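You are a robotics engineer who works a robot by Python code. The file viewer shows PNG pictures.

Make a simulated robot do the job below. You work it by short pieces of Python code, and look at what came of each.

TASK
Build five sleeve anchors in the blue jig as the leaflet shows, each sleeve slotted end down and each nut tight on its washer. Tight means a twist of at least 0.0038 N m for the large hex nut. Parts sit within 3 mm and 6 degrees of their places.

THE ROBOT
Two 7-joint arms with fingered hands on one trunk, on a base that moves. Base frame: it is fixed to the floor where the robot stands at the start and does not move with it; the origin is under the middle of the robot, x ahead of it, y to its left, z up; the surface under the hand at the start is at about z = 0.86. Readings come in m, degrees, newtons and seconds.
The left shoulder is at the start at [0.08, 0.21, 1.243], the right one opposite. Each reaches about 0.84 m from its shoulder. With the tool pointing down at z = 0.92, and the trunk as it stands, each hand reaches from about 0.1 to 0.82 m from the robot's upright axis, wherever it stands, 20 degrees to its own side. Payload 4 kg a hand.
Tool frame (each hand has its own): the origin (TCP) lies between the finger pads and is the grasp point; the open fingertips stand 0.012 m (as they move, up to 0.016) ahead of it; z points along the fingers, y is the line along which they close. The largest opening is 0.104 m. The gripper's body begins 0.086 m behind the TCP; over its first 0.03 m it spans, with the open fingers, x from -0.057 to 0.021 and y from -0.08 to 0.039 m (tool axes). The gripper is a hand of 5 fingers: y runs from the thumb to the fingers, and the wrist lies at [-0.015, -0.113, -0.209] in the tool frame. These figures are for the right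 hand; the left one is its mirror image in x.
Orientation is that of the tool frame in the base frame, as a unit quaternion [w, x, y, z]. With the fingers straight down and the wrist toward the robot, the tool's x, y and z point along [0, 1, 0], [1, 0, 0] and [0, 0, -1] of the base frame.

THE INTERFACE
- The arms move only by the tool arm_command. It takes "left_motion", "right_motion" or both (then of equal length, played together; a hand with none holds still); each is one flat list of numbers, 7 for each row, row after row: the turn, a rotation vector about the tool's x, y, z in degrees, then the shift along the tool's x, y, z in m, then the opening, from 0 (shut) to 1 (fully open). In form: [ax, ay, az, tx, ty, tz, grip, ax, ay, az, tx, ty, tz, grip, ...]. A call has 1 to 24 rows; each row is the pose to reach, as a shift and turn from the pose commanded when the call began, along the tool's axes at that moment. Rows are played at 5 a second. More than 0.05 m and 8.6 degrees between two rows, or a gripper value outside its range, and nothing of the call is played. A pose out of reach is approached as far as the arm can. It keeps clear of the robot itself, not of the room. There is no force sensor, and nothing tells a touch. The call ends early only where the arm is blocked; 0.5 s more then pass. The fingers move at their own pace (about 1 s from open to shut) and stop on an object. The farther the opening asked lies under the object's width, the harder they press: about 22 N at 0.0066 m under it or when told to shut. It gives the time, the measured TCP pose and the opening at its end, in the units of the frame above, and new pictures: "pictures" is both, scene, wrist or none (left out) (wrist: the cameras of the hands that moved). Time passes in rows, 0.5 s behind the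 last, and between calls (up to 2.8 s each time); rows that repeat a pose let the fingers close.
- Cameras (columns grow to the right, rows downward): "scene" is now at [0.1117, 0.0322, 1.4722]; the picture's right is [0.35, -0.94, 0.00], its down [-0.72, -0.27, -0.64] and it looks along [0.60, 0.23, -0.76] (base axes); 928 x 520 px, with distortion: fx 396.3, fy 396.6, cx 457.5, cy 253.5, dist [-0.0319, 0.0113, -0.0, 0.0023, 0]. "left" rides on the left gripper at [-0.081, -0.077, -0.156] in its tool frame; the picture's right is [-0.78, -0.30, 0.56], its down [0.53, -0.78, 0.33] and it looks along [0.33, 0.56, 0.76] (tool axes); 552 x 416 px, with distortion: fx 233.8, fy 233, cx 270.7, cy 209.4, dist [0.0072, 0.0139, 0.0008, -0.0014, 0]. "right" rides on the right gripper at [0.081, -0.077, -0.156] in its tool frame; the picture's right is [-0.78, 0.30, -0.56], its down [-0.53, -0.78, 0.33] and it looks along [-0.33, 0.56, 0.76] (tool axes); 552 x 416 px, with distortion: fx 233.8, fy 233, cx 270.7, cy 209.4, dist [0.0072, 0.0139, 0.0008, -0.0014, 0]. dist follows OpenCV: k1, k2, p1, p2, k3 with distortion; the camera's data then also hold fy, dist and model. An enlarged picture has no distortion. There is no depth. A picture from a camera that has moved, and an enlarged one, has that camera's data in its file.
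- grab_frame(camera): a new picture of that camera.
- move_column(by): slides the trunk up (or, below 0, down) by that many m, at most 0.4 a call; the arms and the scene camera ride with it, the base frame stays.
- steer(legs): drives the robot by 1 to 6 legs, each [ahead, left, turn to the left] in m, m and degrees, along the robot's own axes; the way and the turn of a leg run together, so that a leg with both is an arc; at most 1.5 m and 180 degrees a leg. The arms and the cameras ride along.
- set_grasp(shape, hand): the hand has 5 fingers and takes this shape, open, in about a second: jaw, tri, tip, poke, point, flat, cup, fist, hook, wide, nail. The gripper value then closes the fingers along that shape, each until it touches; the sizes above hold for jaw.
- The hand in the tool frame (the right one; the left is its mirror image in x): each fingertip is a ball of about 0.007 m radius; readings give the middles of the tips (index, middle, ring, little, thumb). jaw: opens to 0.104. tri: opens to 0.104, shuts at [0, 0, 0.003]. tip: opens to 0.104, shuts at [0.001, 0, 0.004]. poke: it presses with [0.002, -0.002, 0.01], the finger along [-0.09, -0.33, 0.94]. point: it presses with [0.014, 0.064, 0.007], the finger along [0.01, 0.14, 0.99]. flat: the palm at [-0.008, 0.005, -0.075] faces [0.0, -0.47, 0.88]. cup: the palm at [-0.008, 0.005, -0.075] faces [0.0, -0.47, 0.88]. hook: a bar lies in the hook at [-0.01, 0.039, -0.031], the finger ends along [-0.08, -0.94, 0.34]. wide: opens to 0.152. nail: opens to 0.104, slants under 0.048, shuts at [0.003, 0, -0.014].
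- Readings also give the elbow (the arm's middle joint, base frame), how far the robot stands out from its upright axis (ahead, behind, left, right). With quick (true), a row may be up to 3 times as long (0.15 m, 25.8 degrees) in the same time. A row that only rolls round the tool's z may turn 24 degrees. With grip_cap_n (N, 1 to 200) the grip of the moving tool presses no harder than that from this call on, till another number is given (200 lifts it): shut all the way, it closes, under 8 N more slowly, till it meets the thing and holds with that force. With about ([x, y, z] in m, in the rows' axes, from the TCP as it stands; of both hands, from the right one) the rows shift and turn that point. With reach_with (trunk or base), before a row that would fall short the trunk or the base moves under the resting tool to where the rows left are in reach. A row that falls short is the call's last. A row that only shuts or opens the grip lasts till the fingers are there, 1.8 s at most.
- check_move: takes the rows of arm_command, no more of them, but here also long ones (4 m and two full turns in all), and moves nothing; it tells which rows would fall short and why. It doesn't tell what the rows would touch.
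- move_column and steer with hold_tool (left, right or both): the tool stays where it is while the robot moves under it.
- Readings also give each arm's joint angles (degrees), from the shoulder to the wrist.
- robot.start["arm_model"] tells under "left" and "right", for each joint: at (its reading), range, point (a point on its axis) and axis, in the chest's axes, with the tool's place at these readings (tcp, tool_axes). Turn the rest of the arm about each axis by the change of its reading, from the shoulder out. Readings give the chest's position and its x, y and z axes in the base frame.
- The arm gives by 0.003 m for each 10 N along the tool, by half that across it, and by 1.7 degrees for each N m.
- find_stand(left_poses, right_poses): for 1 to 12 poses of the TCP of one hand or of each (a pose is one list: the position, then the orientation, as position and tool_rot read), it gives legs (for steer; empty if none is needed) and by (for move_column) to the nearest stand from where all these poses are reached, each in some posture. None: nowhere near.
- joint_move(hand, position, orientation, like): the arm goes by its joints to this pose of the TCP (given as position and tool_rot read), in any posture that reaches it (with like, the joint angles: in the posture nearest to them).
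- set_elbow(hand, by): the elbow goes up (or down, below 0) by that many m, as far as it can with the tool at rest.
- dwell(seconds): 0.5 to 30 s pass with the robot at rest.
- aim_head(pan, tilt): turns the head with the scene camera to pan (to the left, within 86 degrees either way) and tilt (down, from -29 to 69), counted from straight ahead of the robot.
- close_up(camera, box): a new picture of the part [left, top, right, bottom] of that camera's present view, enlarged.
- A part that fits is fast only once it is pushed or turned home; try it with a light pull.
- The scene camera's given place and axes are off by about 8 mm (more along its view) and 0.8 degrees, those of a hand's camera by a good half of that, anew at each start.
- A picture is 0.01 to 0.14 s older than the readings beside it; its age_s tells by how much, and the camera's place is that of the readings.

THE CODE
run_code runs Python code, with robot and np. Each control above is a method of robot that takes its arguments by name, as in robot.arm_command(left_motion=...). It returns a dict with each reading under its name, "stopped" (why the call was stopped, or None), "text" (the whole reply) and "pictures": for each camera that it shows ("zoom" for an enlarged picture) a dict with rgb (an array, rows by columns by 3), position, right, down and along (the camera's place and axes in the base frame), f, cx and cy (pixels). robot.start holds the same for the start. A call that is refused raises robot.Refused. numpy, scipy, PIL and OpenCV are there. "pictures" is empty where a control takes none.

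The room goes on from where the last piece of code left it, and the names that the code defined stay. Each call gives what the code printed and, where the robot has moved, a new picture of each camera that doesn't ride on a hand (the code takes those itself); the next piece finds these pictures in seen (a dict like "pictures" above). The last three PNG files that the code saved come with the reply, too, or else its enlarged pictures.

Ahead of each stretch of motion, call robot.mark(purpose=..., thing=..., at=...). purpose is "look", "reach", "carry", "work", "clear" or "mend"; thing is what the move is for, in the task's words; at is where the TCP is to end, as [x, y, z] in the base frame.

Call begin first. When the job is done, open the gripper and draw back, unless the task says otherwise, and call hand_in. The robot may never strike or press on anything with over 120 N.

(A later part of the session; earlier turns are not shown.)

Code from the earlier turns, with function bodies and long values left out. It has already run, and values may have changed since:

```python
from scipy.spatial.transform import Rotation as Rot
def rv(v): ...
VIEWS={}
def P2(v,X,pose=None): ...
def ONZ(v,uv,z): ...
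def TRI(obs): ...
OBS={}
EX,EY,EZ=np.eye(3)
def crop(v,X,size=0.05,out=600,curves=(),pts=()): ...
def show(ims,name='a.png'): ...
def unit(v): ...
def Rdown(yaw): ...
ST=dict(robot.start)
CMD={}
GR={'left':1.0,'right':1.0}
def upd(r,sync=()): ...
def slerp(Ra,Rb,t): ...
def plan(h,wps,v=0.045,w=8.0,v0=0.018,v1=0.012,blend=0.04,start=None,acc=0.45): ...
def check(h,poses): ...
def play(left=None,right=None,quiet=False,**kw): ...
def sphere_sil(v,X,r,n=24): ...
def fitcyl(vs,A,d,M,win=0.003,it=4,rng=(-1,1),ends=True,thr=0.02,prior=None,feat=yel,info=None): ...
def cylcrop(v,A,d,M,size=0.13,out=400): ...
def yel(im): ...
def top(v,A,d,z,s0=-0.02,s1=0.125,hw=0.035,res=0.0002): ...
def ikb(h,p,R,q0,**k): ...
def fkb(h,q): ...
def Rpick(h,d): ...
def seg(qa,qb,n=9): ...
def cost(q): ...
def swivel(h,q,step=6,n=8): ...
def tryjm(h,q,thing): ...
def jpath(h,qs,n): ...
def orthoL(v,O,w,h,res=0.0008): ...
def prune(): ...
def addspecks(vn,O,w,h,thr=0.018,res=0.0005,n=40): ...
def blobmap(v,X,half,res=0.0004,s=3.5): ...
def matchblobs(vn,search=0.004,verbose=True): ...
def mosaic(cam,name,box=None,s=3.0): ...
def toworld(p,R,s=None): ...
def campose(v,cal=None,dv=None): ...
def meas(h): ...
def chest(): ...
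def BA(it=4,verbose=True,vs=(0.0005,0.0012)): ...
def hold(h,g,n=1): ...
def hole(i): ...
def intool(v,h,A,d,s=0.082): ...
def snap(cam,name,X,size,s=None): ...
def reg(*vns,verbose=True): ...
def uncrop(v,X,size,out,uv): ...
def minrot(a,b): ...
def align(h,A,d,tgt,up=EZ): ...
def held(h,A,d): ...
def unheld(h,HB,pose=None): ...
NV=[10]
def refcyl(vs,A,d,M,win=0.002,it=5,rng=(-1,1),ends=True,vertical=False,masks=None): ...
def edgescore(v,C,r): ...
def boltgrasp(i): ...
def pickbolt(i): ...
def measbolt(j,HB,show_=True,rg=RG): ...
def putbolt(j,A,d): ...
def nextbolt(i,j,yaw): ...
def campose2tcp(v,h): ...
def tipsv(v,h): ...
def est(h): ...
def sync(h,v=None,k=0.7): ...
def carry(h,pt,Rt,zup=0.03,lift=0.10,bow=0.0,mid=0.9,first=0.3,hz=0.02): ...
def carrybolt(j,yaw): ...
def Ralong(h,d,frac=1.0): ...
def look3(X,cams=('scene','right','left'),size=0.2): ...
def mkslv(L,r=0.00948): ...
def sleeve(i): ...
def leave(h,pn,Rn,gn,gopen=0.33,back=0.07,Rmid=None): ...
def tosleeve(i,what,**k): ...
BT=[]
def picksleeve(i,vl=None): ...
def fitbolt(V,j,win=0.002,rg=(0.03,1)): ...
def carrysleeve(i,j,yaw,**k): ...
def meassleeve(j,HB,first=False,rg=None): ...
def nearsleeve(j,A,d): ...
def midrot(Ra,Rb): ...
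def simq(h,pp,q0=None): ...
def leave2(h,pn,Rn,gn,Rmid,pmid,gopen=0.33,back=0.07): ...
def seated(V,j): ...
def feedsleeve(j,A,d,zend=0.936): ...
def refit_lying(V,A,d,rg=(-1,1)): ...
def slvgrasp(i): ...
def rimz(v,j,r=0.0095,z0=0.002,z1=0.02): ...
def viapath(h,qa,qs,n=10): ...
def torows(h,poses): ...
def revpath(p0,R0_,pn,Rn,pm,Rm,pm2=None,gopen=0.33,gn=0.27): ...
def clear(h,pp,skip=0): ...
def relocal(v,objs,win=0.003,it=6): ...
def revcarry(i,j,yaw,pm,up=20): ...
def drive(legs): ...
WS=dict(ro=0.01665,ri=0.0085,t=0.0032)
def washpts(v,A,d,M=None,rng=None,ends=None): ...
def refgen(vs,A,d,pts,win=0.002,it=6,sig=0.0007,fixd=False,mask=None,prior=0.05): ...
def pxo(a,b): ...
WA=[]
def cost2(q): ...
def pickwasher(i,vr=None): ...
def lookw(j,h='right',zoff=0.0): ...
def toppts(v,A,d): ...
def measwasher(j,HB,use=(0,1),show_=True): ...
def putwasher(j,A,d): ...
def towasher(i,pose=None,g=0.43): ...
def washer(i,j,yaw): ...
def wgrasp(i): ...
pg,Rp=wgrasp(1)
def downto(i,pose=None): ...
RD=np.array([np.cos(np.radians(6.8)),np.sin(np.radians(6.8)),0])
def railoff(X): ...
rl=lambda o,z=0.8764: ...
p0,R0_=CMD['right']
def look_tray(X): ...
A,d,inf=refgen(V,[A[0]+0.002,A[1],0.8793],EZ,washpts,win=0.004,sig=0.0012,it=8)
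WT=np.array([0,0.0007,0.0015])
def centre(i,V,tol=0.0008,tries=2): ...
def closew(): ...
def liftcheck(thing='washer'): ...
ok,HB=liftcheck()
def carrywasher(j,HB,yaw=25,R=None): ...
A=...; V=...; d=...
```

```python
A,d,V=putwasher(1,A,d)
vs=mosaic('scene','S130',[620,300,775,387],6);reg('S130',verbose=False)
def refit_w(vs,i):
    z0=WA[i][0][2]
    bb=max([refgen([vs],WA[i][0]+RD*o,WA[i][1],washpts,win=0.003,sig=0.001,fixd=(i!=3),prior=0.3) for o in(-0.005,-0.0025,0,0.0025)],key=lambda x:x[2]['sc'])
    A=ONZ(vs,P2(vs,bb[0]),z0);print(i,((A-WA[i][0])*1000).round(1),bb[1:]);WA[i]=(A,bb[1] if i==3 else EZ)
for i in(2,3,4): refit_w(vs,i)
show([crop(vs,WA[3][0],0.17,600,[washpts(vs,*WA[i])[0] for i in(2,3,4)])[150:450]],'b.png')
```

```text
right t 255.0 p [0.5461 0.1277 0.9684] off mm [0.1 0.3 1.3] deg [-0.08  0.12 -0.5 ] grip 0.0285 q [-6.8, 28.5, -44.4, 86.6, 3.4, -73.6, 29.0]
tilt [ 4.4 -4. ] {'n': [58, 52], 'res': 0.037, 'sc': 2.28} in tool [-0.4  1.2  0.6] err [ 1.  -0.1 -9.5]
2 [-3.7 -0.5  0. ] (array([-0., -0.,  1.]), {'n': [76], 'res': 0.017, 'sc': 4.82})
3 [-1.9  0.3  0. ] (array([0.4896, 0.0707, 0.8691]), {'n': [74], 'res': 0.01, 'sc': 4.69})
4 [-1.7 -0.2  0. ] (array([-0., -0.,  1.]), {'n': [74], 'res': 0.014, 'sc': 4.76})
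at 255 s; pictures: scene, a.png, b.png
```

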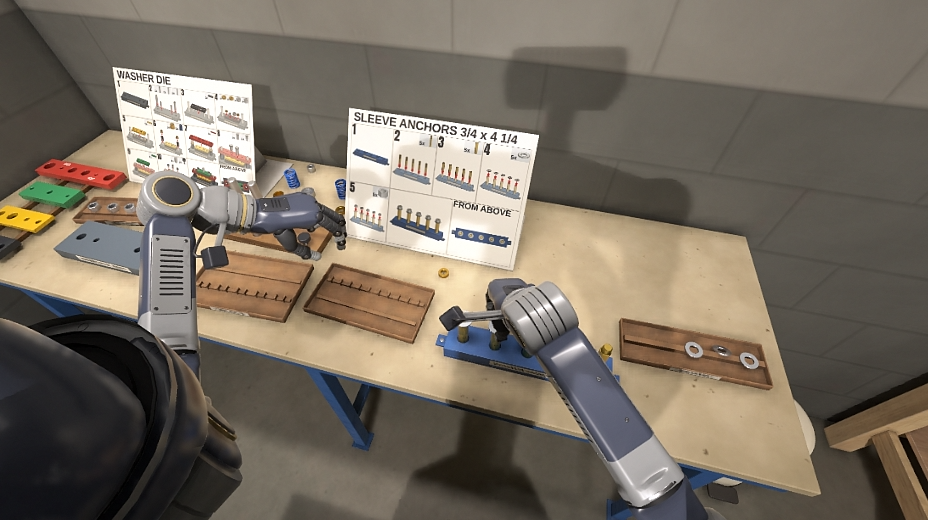

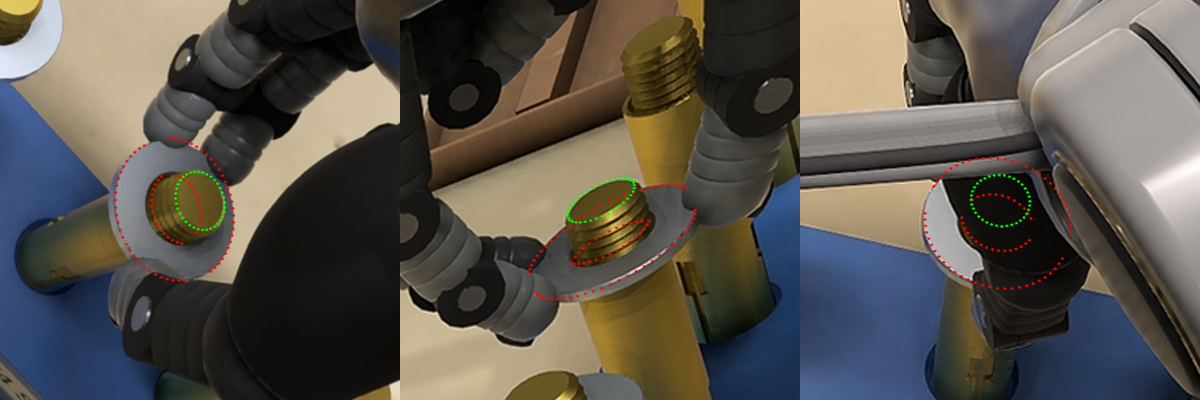

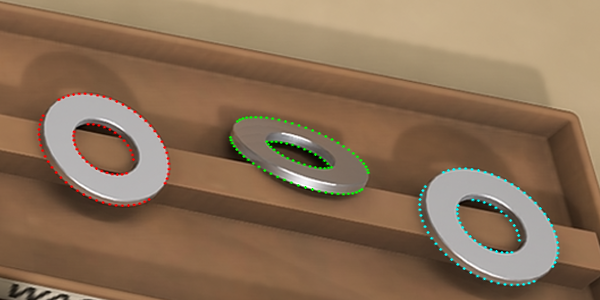

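```python
def wgrasp(i): R=Rdown(6.8);return WA[i][0]-R@WT,R
def towasher(i,pose=None,g=0.42):
    pg,Rp=wgrasp(i) if pose is None else pose;sync('right');p0,R0_=CMD['right'];ph=pg-Rp[:,2]*0.03
    b=p0+(ph-p0)*0.15;b[2]=1.025;c=ph+(p0-ph)*0.12;c[2]=0.985
    pp=plan('right',[(p0+[0,0,0.035],R0_,0.43),(b,slerp(R0_,Rp,0.2)),(c,slerp(R0_,Rp,0.9),g),(ph-Rp[:,2]*0.02,Rp),(pg,Rp)],v=0.045,v0=0.016,v1=0.005,blend=0.04,acc=0.45,start=(p0,R0_,0.43))
    txt=check('right',pp);assert txt.startswith('every'),txt
    robot.mark(purpose='clear',thing='washer',at=list(p0));play(right=hold('right',0.43),quiet=True)
    robot.mark(purpose='reach',thing='washer',at=list(pg));play(right=pp)
    return look_tray(pg)
def washer(i,j,yaw):
    V=towasher(i);V,ok=centre(i,V);assert ok
    closew();ok,t=liftcheck();assert ok
    HB=(WT,np.array([0,0,-1.]));carrywasher(j,HB,yaw);return measwasher(j,HB)
A,d,V=washer(2,2,20)
```

```text
right t 259.9 p [ 0.6876 -0.2329  0.8822] off mm [ 2.8 -0.4  1.5] deg [-0.09  0.08  0.2 ] grip 0.0446 q [27.5, 30.7, -26.2, 61.4, 21.7, -53.2, -14.5]
marks [9, 18, 16]
washer in tool [ 0.4 -0.3  2.1] {'n': [71, 62, 66], 'res': 0.018, 'sc': 4.56}
right t 261.4 p [ 0.6869 -0.2323  0.8821] off mm [2.1 0.2 1.4] deg [-0.09  0.08  0.04] grip 0.0287 q [27.5, 30.7, -26.2, 61.4, 21.7, -53.2, -14.5]
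[[0.0075, 0.0188, 0.0031], [-0.0084, 0.0193, 0.0046]] [0.0003, -0.0221, 0.0031]
0.0231 [4.4 2.3 2.2] [ 0.68 -0.17 -0.72] {'n': [44], 'res': 0.056, 'sc': 0.54}
Traceback (most recent call last):
  File "code114", line 15, in <module>
    A,d,V=washer(2,2,20)
          ~~~~~~^^^^^^^^
  File "code114", line 13, in washer
    closew();ok,t=liftcheck();assert ok
                                     ^^
AssertionError
at 263 s; pictures: scene, b.png
```

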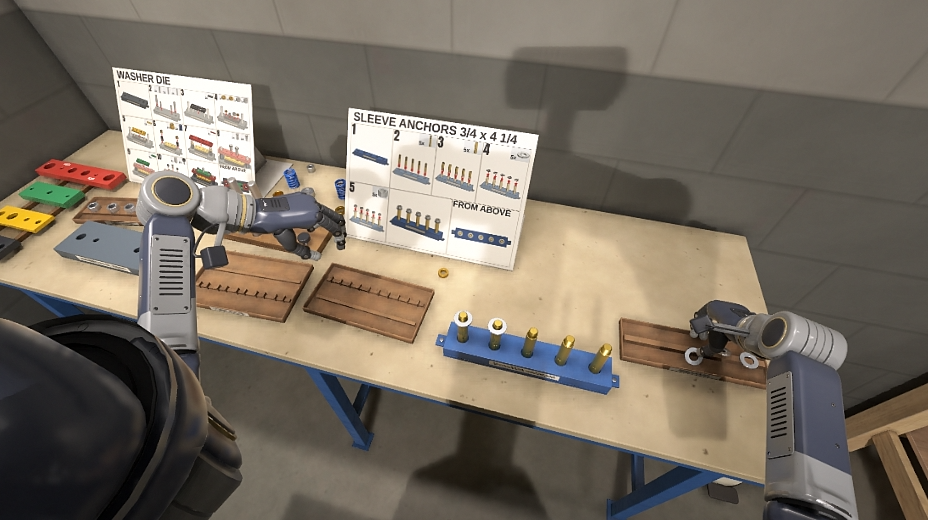

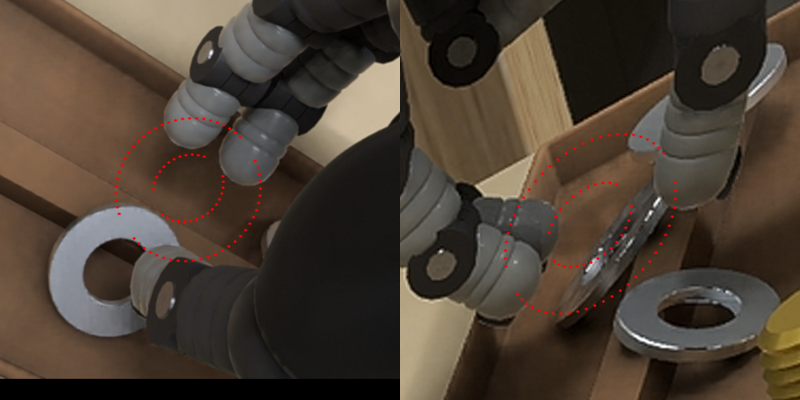

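```python
names=[n for n in VIEWS if n[0]=='R' and n[1:].isdigit() and int(n[1:])>=120];print(names,NV)
n=NV[0]-1
bad=[VIEWS[f'R{n}'],VIEWS[f'L{n}']];good=[VIEWS['R123'],VIEWS['L123']]
pre=[VIEWS[f'R{n-1}'],VIEWS[f'L{n-1}']];preg=[VIEWS['R122'],VIEWS['L122']]
c=lambda V:[crop(v,tipsv(V[0],'right')[1]-[0,0,0.003],0.065,330) for v in V]
show([c(pre)+c(bad),c(preg)+c(good)])
for V in(bad,good):
    A,d=unheld('right',(WT,np.array([0,0,-1.])),tipsv(V[0],'right')[1:]);A,d,inf=refgen(V[:1],A,d,washpts,win=0.003,sig=0.001,prior=0.5);print(intool(V[0],'right',A,d,0),inf,V[0]['st']['right_fingertips'])
```

```text
['R121', 'R122', 'R123', 'R124', 'R125', 'R126', 'R127', 'R128', 'R129'] [129]
(array([-0.0007,  0.0007,  0.0045]), array([ 0.0311, -0.081 , -0.9962])) {'n': [55], 'res': 0.019, 'sc': 4.21} [[0.0075, 0.0188, 0.0031], [-0.0084, 0.0193, 0.0046], [-0.0249, -0.0067, -0.0598], [-0.0357, -0.0071, -0.066], [0.0003, -0.0221, 0.0031]]
(array([-0.0009,  0.0009,  0.0035]), array([ 0.0459, -0.0113, -0.9989])) {'n': [57], 'res': 0.023, 'sc': 3.85} [[0.0081, 0.0201, 0.0042], [-0.0077, 0.0198, 0.0039], [-0.0254, -0.0069, -0.0603], [-0.0366, -0.0081, -0.0662], [-0.0003, -0.0207, 0.0037]]
at 263 s; pictures: a.png
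```

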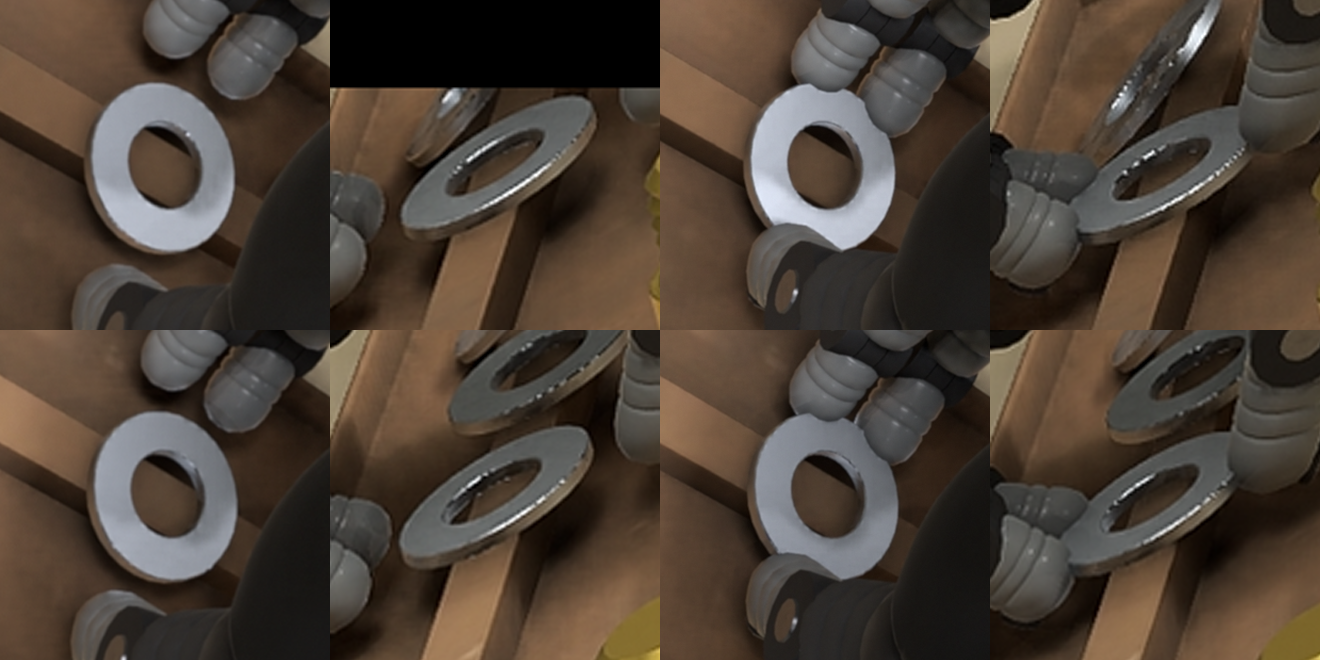

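```python
WT=np.array([0,0.0007,0.0003])
def wgrasp(i): R=Rdown(6.8)@rv([-3,0,0]);return WA[i][0]-R@WT,R
pg,Rp=wgrasp(4);sync('right');p0,R0_=CMD['right']
pp=plan('right',[(p0+[0,-0.02,0.015],R0_,0.42),(pg+[0,0,0.04],Rp),(pg,Rp)],v=0.035,v0=0.014,v1=0.005,blend=0.02,acc=0.45)
robot.mark(purpose='reach',thing='washer',at=list(pg));play(right=pp)
V=look_tray(pg);V,ok=centre(4,V,tol=0.0006);print(ok)
tr=tipsv(V[0],'right')[0]
show([crop(x,pg,0.09,400,[washpts(x,*WA[4])[0]]+[sphere_sil(x,X,0.007) for X in tr[[0,1,4]]]) for x in V])
```

```text
right t 264.8 p [ 0.7016 -0.3326  0.8806] off mm [ 2.9 -0.9  1.1] deg [0.14 0.09 0.13] grip 0.0402 q [35.1, 37.8, -22.9, 48.6, 35.2, -48.9, -34.0]
marks [9, 18, 19]
washer in tool [ 0.6 -1.3 -0.5] {'n': [71, 0, 73], 'res': 0.021, 'sc': 4.64}
marks [10, 18, 19]
washer in tool [-0.6  2.7  1.3] {'n': [71, 0, 67], 'res': 0.033, 'sc': 4.45}
marks [10, 19, 19]
washer in tool [0.3 0.2 0.2] {'n': [71, 0, 74], 'res': 0.027, 'sc': 4.6}
True
at 266 s; pictures: scene, a.png
```

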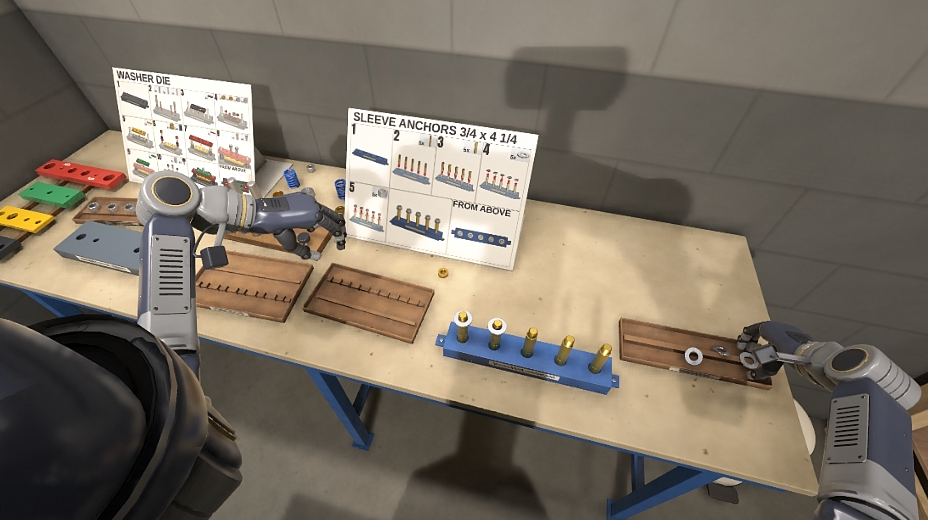

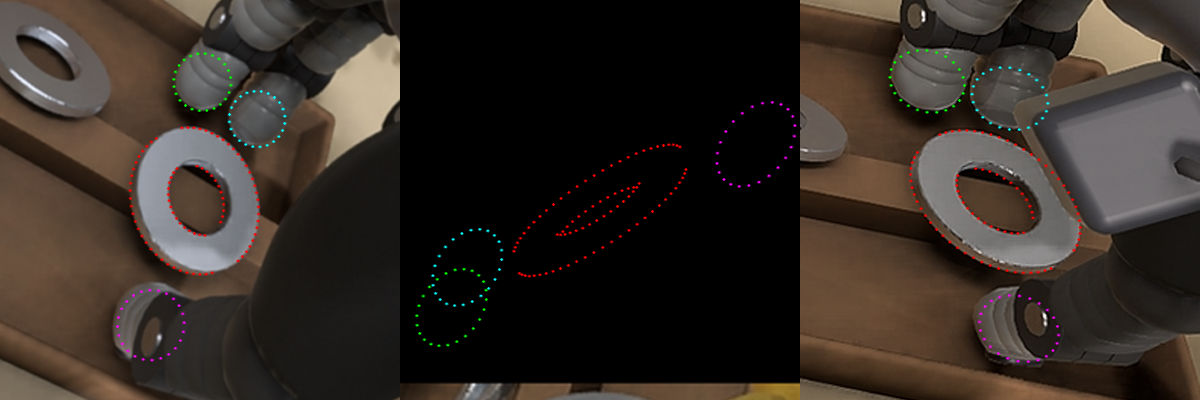

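```python
import inspect
print(CMD['right'], GR)
r=robot.grab_frame(camera='right')
from PIL import Image
Image.fromarray(r['pictures']['right']['rgb']).save('cur.png')
```

```text
(array([ 0.6987, -0.3317,  0.8793]), array([[-0.1184,  0.9916,  0.052 ],
       [ 0.993 ,  0.1182,  0.0062],
       [ 0.    ,  0.0523, -0.9986]])) {'left': 0.29, 'right': np.float64(0.42)}
at 266 s; pictures: cur.png
```

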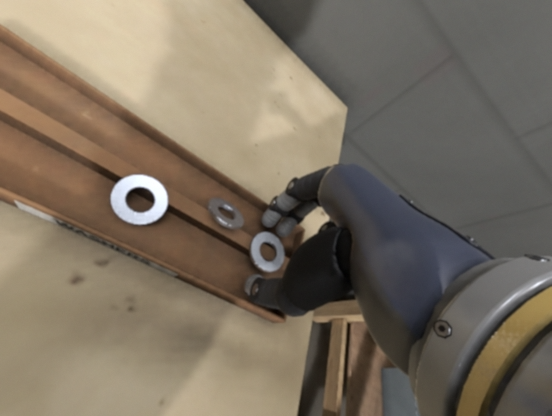

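```python
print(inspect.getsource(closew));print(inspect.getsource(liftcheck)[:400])
closew()
ok,t=liftcheck();print(ok,t)
```

```text
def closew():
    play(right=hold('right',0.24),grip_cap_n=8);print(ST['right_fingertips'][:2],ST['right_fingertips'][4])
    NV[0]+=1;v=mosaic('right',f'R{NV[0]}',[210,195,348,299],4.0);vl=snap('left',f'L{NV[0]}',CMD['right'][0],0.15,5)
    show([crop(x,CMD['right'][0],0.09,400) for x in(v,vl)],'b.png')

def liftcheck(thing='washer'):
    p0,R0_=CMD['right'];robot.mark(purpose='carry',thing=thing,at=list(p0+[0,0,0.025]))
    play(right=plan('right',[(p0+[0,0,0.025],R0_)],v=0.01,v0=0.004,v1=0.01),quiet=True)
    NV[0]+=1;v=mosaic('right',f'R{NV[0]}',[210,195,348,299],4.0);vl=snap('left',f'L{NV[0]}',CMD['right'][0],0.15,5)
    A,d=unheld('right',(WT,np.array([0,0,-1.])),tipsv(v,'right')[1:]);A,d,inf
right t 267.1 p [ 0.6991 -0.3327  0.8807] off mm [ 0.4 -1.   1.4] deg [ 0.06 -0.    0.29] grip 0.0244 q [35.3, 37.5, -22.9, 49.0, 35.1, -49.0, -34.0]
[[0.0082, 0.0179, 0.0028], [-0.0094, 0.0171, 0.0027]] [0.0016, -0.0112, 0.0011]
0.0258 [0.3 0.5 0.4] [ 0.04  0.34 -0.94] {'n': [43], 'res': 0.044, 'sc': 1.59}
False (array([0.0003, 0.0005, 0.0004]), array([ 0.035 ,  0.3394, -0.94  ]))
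at 268 s; pictures: scene, b.png
```

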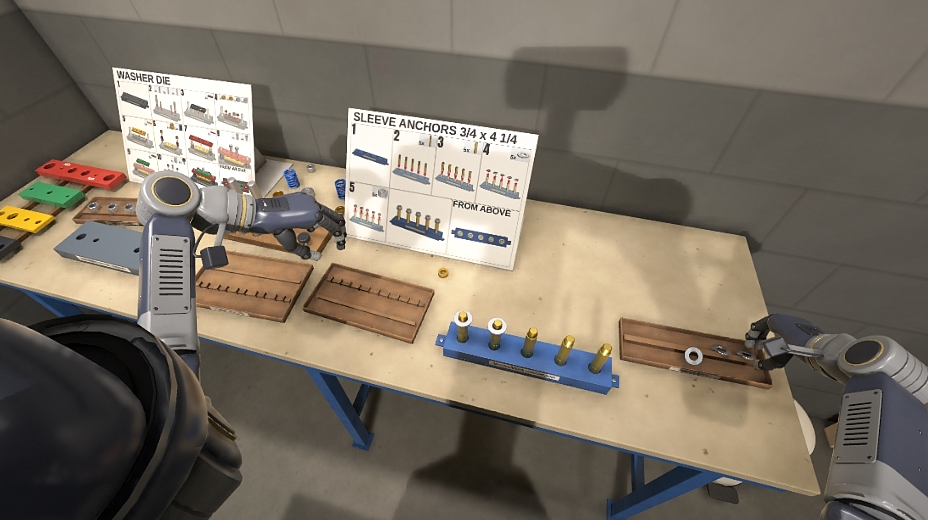

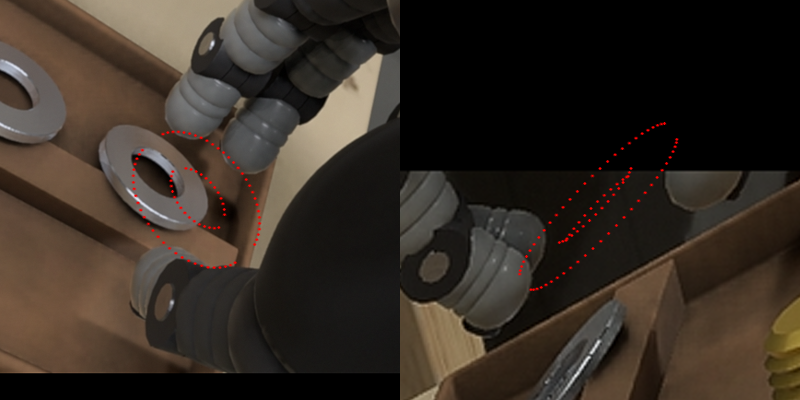

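```python
print(ST['right_fingertips'],ST['right_grip_width'],NV)
n=NV[0]
ims=[]
Xg=np.array([0.6987,-0.3317,0.8793])
for nm in [f'R{n-2}',f'R{n-1}',f'R{n}']:
    ims.append(crop(VIEWS[nm],Xg,0.09,500))
ims2=[]
for nm in [f'L{n-2}',f'L{n-1}',f'L{n}']:
    ims2.append(crop(VIEWS[nm],Xg,0.09,500))
show([ims,ims2])
for nm in [f'R{n-2}',f'R{n-1}',f'R{n}']: print(nm,VIEWS[nm]['st']['right_fingertips'],VIEWS[nm]['st']['right_grip_width'])
```

```text
[[0.0079, 0.0199, 0.0035], [-0.0088, 0.0206, 0.0039], [-0.0249, -0.0073, -0.055], [-0.036, -0.0083, -0.0628], [-0.0004, -0.0206, 0.0021]] 0.0258 [134]
R132 [[0.0086, 0.0287, 0.0037], [-0.0091, 0.0288, 0.0039], [-0.0252, -0.0069, -0.0556], [-0.0351, -0.0078, -0.0621], [-0.0005, -0.0292, 0.0037]] 0.0402
R133 [[0.0082, 0.0179, 0.0028], [-0.0094, 0.0171, 0.0027], [-0.0256, -0.007, -0.0602], [-0.0348, -0.0084, -0.0663], [0.0016, -0.0112, 0.0011]] 0.0244
R134 [[0.0079, 0.0199, 0.0035], [-0.0088, 0.0206, 0.0039], [-0.0249, -0.0073, -0.055], [-0.036, -0.0083, -0.0628], [-0.0004, -0.0206, 0.0021]] 0.0258
at 268 s; pictures: a.png
```

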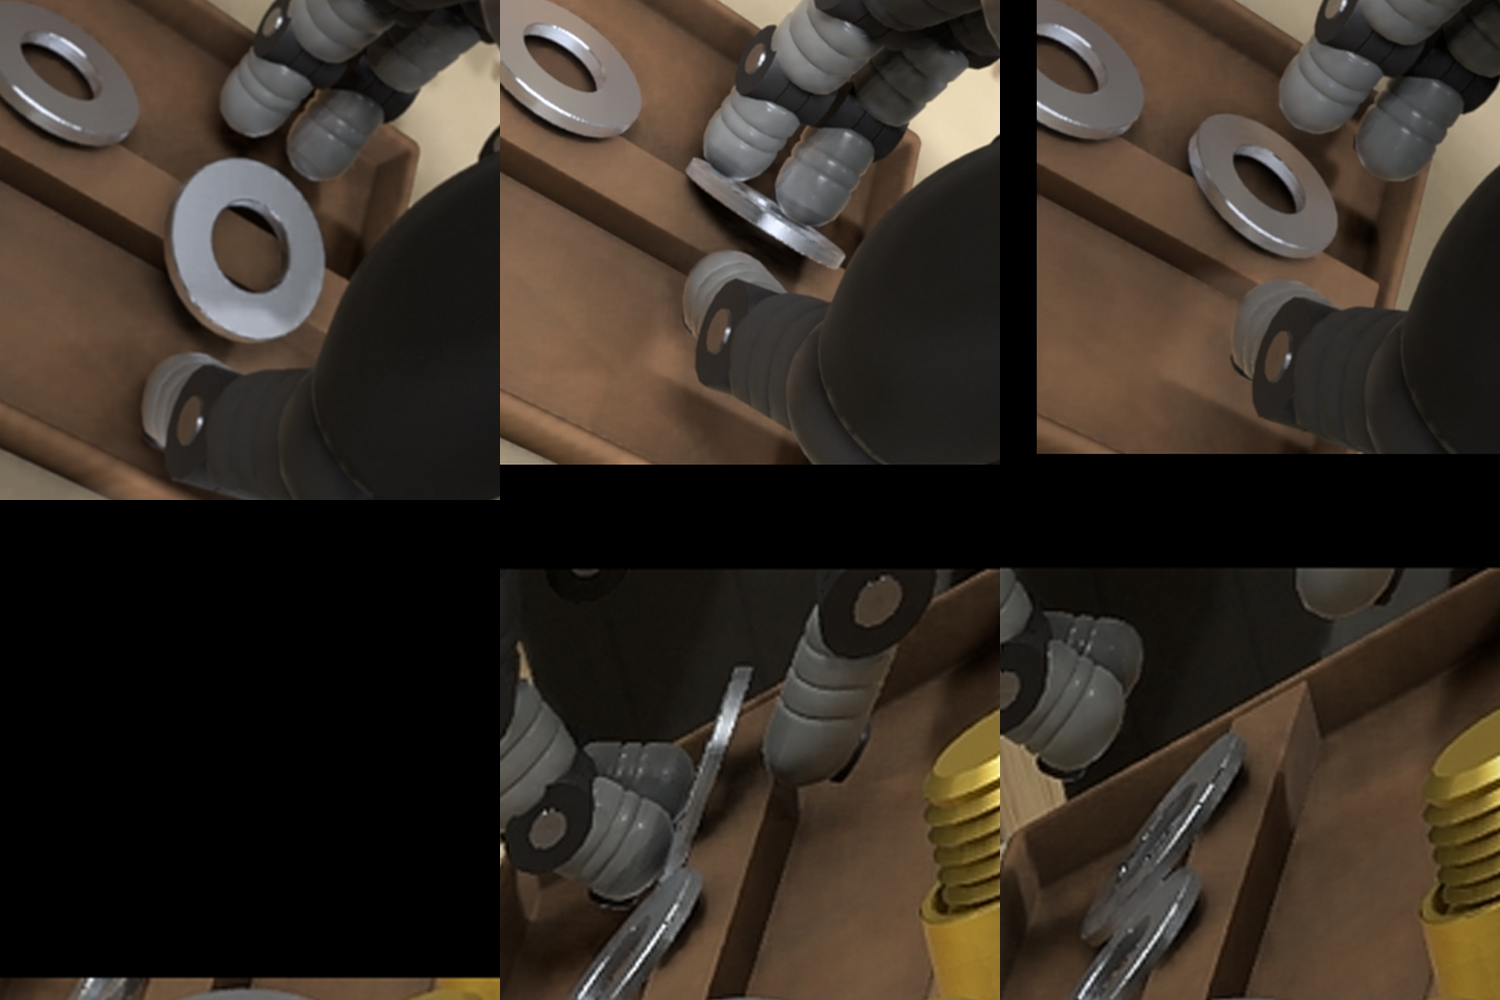

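```python
NV[0]+=1;n=NV[0]
V=[mosaic('right',f'R{n}',[0,0,400,416],3.0),mosaic('left',f'L{n}',[290,0,552,200],5.0),mosaic('scene',f'S{n}',[560,230,830,440],5.5)]
reg(*[v['name'] for v in V],verbose=False);print('marks',[sum(k[0]==v['name'] for k in OBS) for v in V])
print(WA)
X=np.array([0.70,-0.285,0.875])
show([crop(v,X,0.2,640) for v in V])
```

```text
marks [11, 20, 19]
[(array([ 0.6765, -0.1335,  0.8794]), array([-0., -0.,  1.])), (array([ 0.6797, -0.1864,  0.8791]), array([0., 0., 1.])), (array([ 0.6855, -0.2324,  0.8791]), array([0., 0., 1.])), (array([ 0.7072, -0.2855,  0.8752]), array([0.4896, 0.0707, 0.8691])), (array([ 0.6995, -0.3315,  0.8792]), array([0., 0., 1.]))]
at 268 s; pictures: a.png
```

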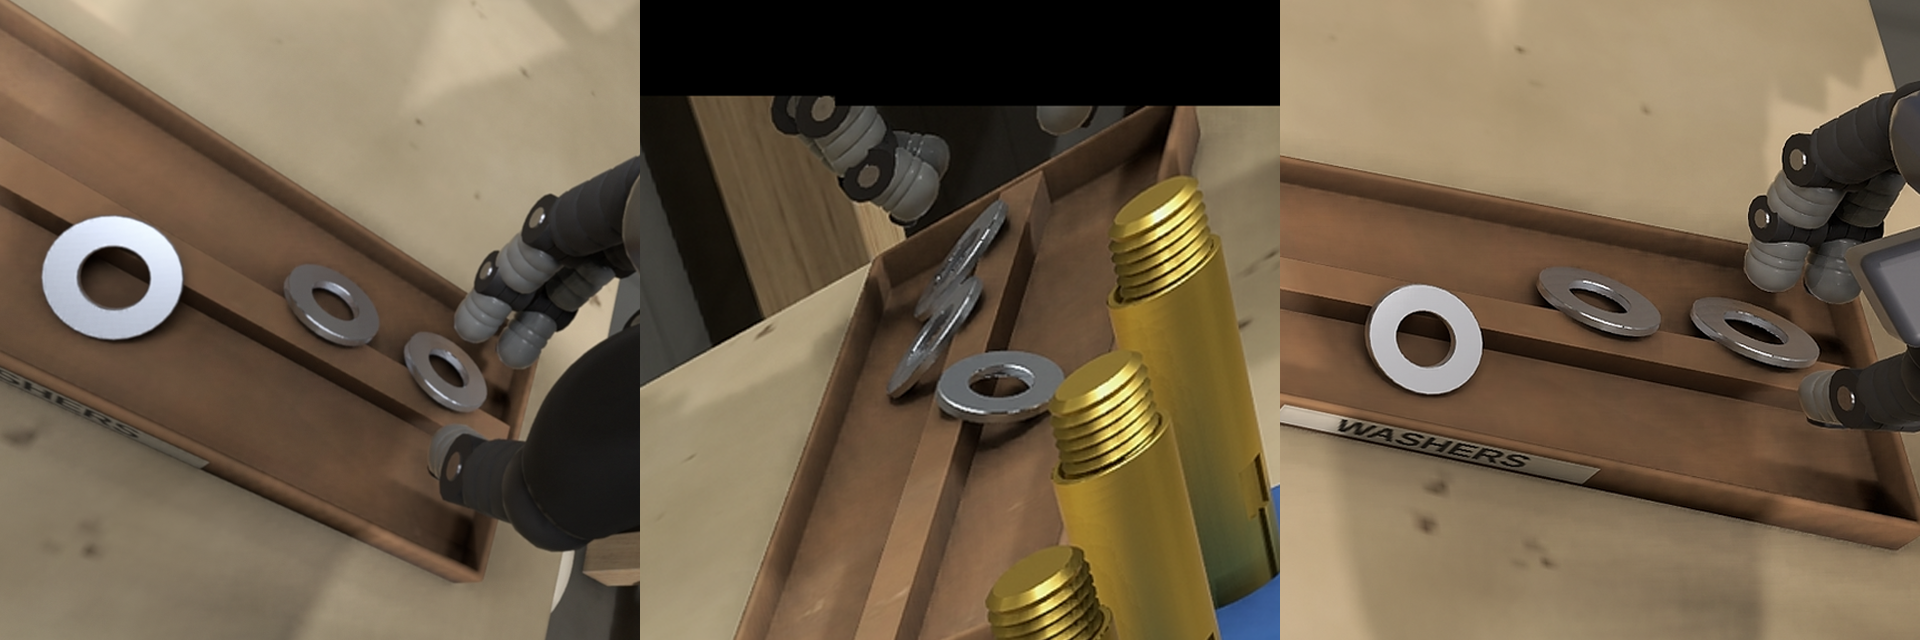

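```python
X=np.array([0.70,-0.285,0.875])
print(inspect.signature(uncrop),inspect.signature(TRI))
def tri_crop(pix,X=X,size=0.2,out=640,VV=V):
    vs=[];us=[]
    for v,p in zip(VV,pix):
        if p is None: continue
        R,t=campose(v);c=P2(v,X);hw=v['f']*size/2/((X-t)@R)[2];k=out/2/hw
        vs.append(v);us.append((np.array(p,float)-out/2)/k+c)
    A=np.zeros((3,3));b=np.zeros(3)
    for v,u in zip(vs,us):
        t=campose(v)[1];q=ONZ(v,u,0.5);d=unit(q-t);Mx=np.eye(3)-np.outer(d,d);A+=Mx;b+=Mx@t
    return np.linalg.solve(A,b)
ini={2:tri_crop([(113,277),(1001-640,379),(1424-1280,338)]),3:tri_crop([(334,303),(931-640,334),(1599-1280,297)]),4:tri_crop([(449,370),(958-640,258),(1755-1280,328)])}
for i in (2,3,4):
    s=-1 if i==2 else 1
    d0=unit(RD*s*0.5+EZ*0.866)
    A,d,inf=refgen(V,ini[i],d0,washpts,win=0.003,sig=0.001,it=10)
    WA[i]=(A,d);print(i,ini[i].round(4),A.round(4),d.round(3),np.degrees(np.arccos(d[2])).round(1),np.degrees(np.arctan2(s*d[1],s*d[0])).round(1),inf)
show([[crop(v,WA[i][0],0.06,400,[washpts(v,*WA[i])[0]]) for v in V] for i in (2,3,4)])
```

```text
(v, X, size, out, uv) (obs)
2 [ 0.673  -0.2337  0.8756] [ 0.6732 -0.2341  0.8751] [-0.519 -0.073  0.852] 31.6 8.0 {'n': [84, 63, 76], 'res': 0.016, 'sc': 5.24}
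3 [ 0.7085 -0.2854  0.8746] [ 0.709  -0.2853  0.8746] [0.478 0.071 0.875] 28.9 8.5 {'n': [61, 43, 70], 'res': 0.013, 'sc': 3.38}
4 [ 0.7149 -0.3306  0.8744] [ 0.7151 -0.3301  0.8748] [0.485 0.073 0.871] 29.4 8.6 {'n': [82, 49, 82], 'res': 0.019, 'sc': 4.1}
at 268 s; pictures: a.png
```

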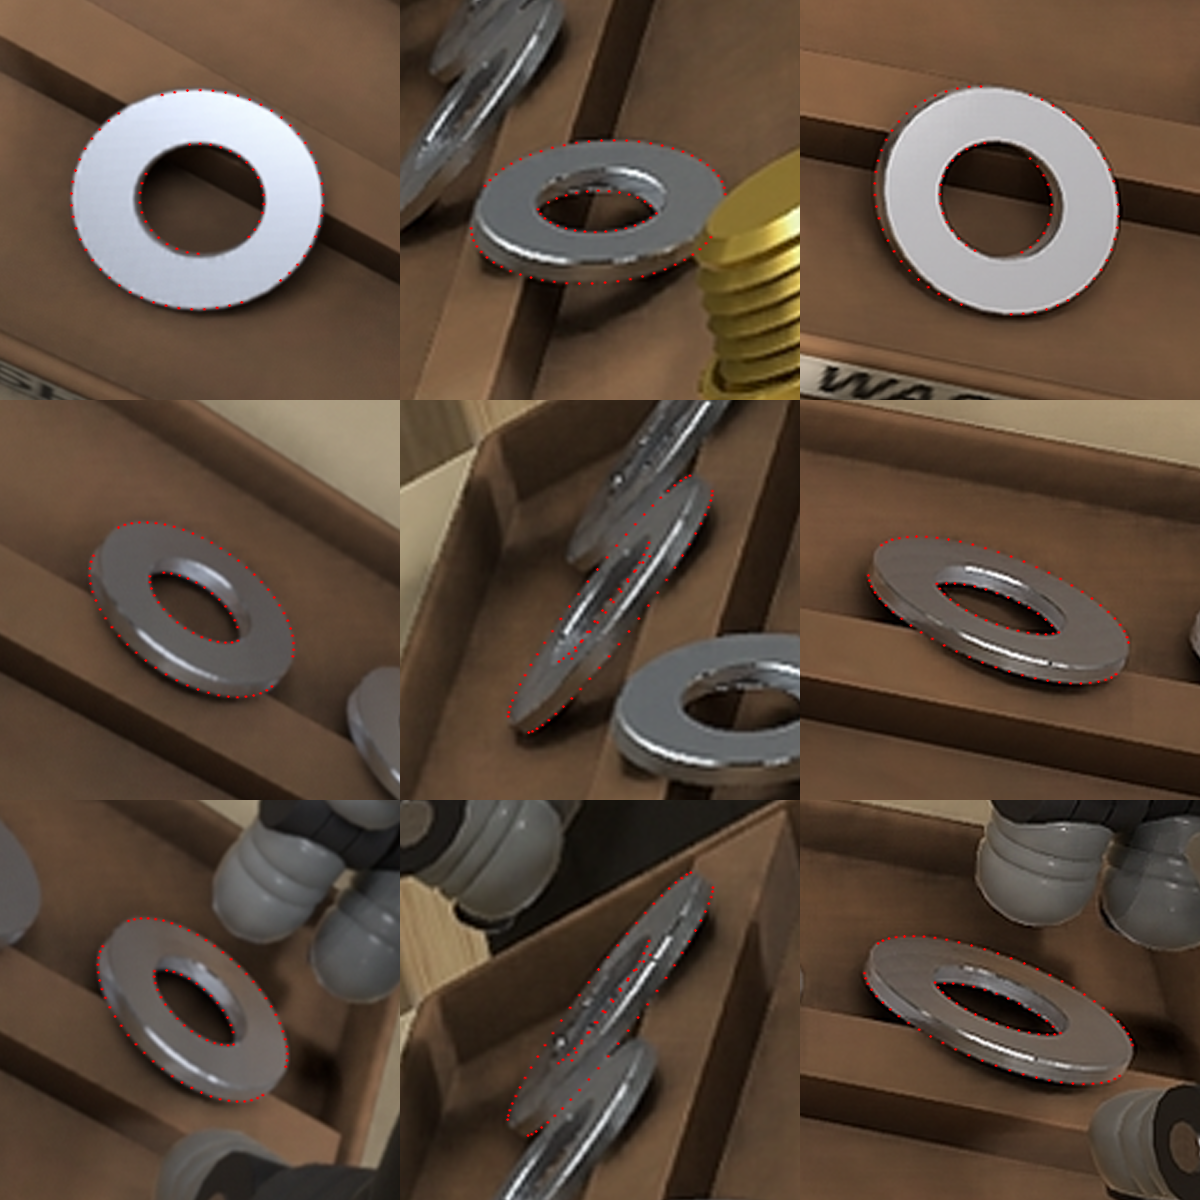

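```python
vL=VIEWS['L133'];tp,p_,R_=tipsv(VIEWS['R133'],'right')
vr=snap('right','tmpR',tipsv(V[0],'right')[0][4],0.06,6)
vl=snap('left','tmpL',meas('left')[0],0.1,6)
vs=snap('scene','tmpS',meas('left')[0],0.12,6)
show([[crop(vL,tp[4],0.04,500),crop(vL,tp[0],0.04,500),crop(vr,tipsv(V[0],'right')[0][4],0.04,500)],[crop(vl,meas('left')[0],0.08,500),crop(vs,meas('left')[0],0.08,500),crop(V[2],np.array([0.705,-0.35,0.875]),0.1,500)]])
```

```text
at 268 s; pictures: a.png
```

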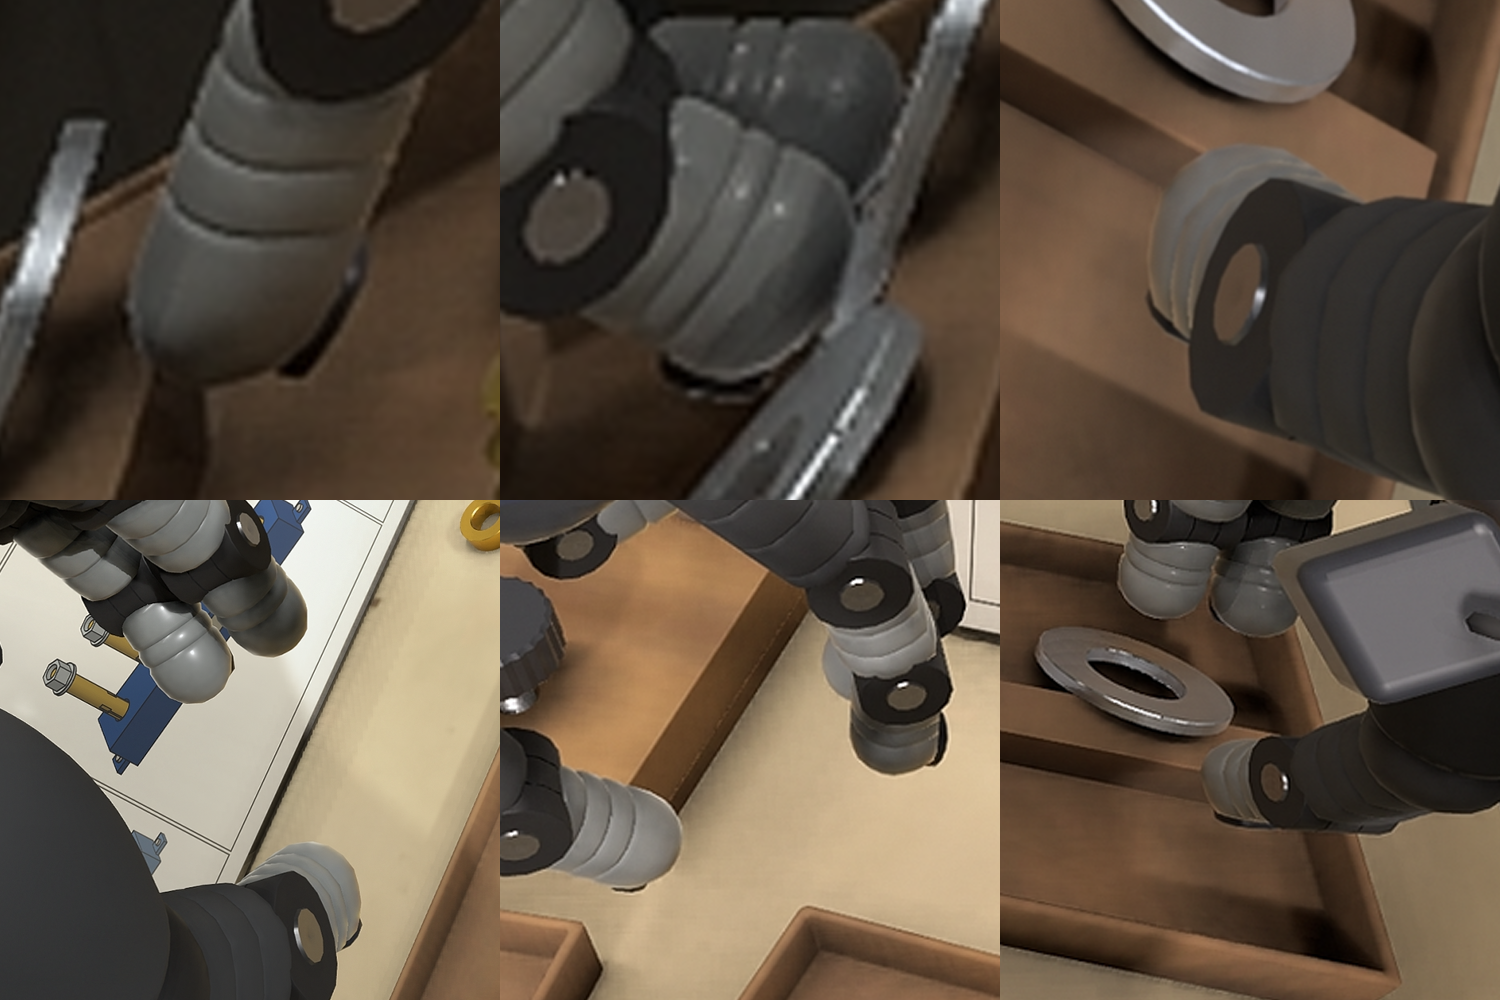

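```python
RH=8.3;RD2=np.array([np.cos(np.radians(RH)),np.sin(np.radians(RH)),0]);RL=np.cross(EZ,RD2)
def Rtip(th,psi=RH-90): 
    # th>0: wrist leans toward the robot
    return Rot.from_rotvec(-RL*np.radians(th)).as_matrix()@Rdown(psi)
PT=np.array([0.002,0,0.0035])
def midc(i,ds=0.0008):
    A,d=WA[i];dn=unit(-EZ+d*d[2]);return A-d*WS['t']/2+dn*ds
sync('right',V[0])
for i,th in((2,20),(2,28),(3,5),(3,12),(4,12),(4,18)):
    R=Rtip(th);pg=midc(i)-R@PT;p0,R0_=CMD['right']
    pp=plan('right',[(p0+[0,0,0.02],R0_),(pg-R[:,2]*0.05,R,0.44),(pg,R)])
    q=simq('right',pp);print(i,th,R[:,2].round(2),len(pp),q[-1].round(0),clear('right',pp),check('right',pp)[:200])
Image.fromarray(V[2]['rgb'][::4,::4]).save('a.png')
```

```text
2 20 [ 0.34  0.05 -0.94] 15 [  4.  27. -16.  60. -33. -72. 106.] {'bolts': 0.046, 'leaf': 9.0, 'table': 0.016} every row is in reach
right fingertips at the last pose, as now bent (base frame): [[0.683, -0.252, 0.875], [0.667, -0.255, 0.869], [0.628, -0.233, 0.919], [0.616, -0.234, 0.922], [0.669, -0.213, 0.87
2 28 [ 0.46  0.07 -0.88] 15 [  5.  21. -15.  65. -36. -65. 111.] {'bolts': 0.041, 'leaf': 9.0, 'table': 0.014} every row is in reach
right fingertips at the last pose, as now bent (base frame): [[0.683, -0.252, 0.876], [0.668, -0.255, 0.868], [0.623, -0.234, 0.912], [0.61, -0.235, 0.913], [0.669, -0.213, 0.873
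3 5 [ 0.09  0.01 -1.  ] 15 [  5.  47. -15.  32. -27. -74.  96.] {'bolts': 0.112, 'leaf': 9.0, 'table': 0.02} every row is in reach
right fingertips at the last pose, as now bent (base frame): [[0.719, -0.304, 0.873], [0.702, -0.306, 0.871], [0.677, -0.282, 0.929], [0.666, -0.283, 0.935], [0.705, -0.264, 0.87
3 12 [ 0.21  0.03 -0.98] 15 [  7.  40. -13.  42. -30. -70.  98.] {'bolts': 0.1, 'leaf': 9.0, 'table': 0.018} every row is in reach
right fingertips at the last pose, as now bent (base frame): [[0.719, -0.304, 0.874], [0.702, -0.306, 0.87], [0.671, -0.283, 0.924], [0.659, -0.284, 0.929], [0.705, -0.264, 0.873
4 12 [ 0.21  0.03 -0.98] 15 [ 11.  43. -12.  38. -29. -66.  94.] {'bolts': 0.138, 'leaf': 9.0, 'table': 0.019} every row is in reach
right fingertips at the last pose, as now bent (base frame): [[0.725, -0.348, 0.874], [0.708, -0.351, 0.87], [0.677, -0.328, 0.925], [0.665, -0.329, 0.929], [0.711, -0.309, 0.873
4 18 [ 0.31  0.04 -0.95] 15 [ 12.  38. -11.  45. -31. -62.  96.] {'bolts': 0.131, 'leaf': 9.0, 'table': 0.017} every row is in reach
right fingertips at the last pose, as now bent (base frame): [[0.725, -0.348, 0.874], [0.709, -0.351, 0.869], [0.672, -0.329, 0.92], [0.659, -0.33, 0.923], [0.711, -0.309, 0.873]
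at 268 s; pictures: scene, a.png
```

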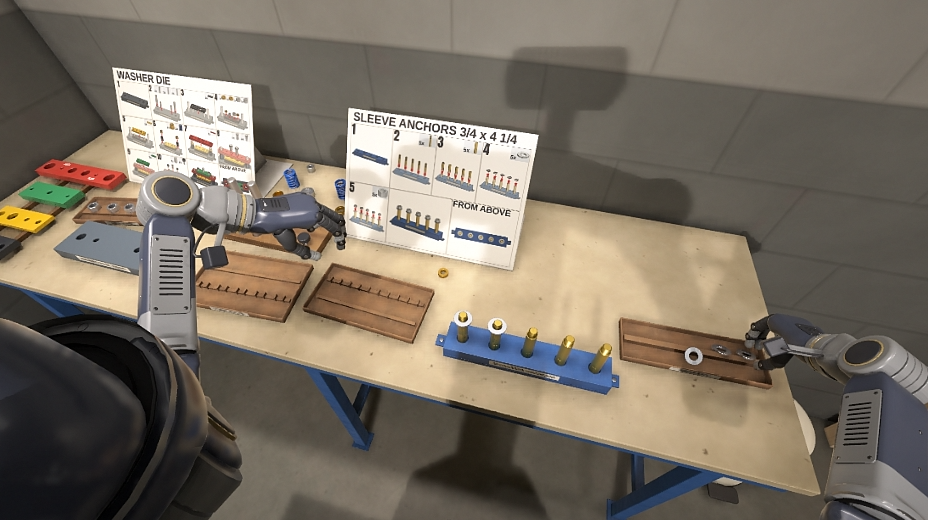

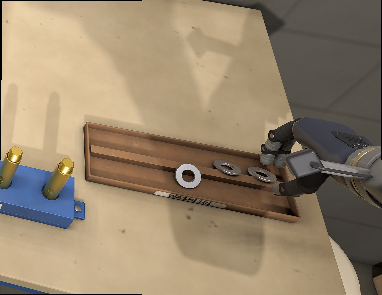

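```python
R=Rtip(22);pg=midc(2)-R@PT;ph=pg-R[:,2]*0.013
robot.mark(purpose='mend',thing='washer',at=list(pg))
r=upd(robot.set_grasp(shape='tip',hand='right'));GR['right']=1.0;print(ST['right_fingertips'],ST['right_grip_width'])
p0,R0_=CMD['right']
b=p0+(ph-p0)*0.3;b[2]=0.925
pp=plan('right',[(b,slerp(R0_,R,0.4),0.7),(pg-R[:,2]*0.04,R,0.44),(ph,R)],v=0.04,v0=0.014,v1=0.008)
print(clear('right',pp),len(pp))
play(right=pp);print(ST['right_fingertips'])
def look_tray2(X):
    NV[0]+=1;n=NV[0];V=[mosaic('right',f'R{n}',[0,0,552,416],3.0),mosaic('left',f'L{n}',[290,0,552,200],5.0),mosaic('scene',f'S{n}',[560,230,830,440],5.5)]
    reg(*[v['name'] for v in V],verbose=False);print('marks',[sum(k[0]==v['name'] for k in OBS) for v in V]);return V
V=look_tray2(pg)
def showtips(V,i,size=0.09,out=600):
    tp=tipsv(V[0],'right')[0]
    show([crop(v,WA[i][0],size,out,[washpts(v,*WA[i])[0],sphere_sil(v,tp[0],0.007),sphere_sil(v,tp[4],0.007)]) for v in V]);return tp
tp=showtips(V,2)
```

```text
[[0.0006, 0.0557, 0.0031], [-0.0093, -0.0029, -0.0431], [-0.0249, -0.0073, -0.055], [-0.036, -0.0083, -0.0628], [-0.0001, -0.0579, 0.002]] 0.0919
{'bolts': 0.054, 'leaf': 9.0, 'table': 0.028} 15
right t 273.0 p [ 0.6668 -0.2336  0.8876] off mm [ 1.5  1.6 -0.4] deg [-0.3  -0.21 -0.04] grip 0.0466 q [4.9, 24.2, -15.3, 65.6, -33.5, -72.1, 105.2]
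[[0.0007, 0.0295, 0.0037], [-0.009, -0.0042, -0.0473], [-0.0249, -0.0073, -0.055], [-0.036, -0.0083, -0.0628], [-0.0003, -0.0311, 0.002]]
marks [5, 20, 16]
at 273 s; pictures: scene, a.png
```

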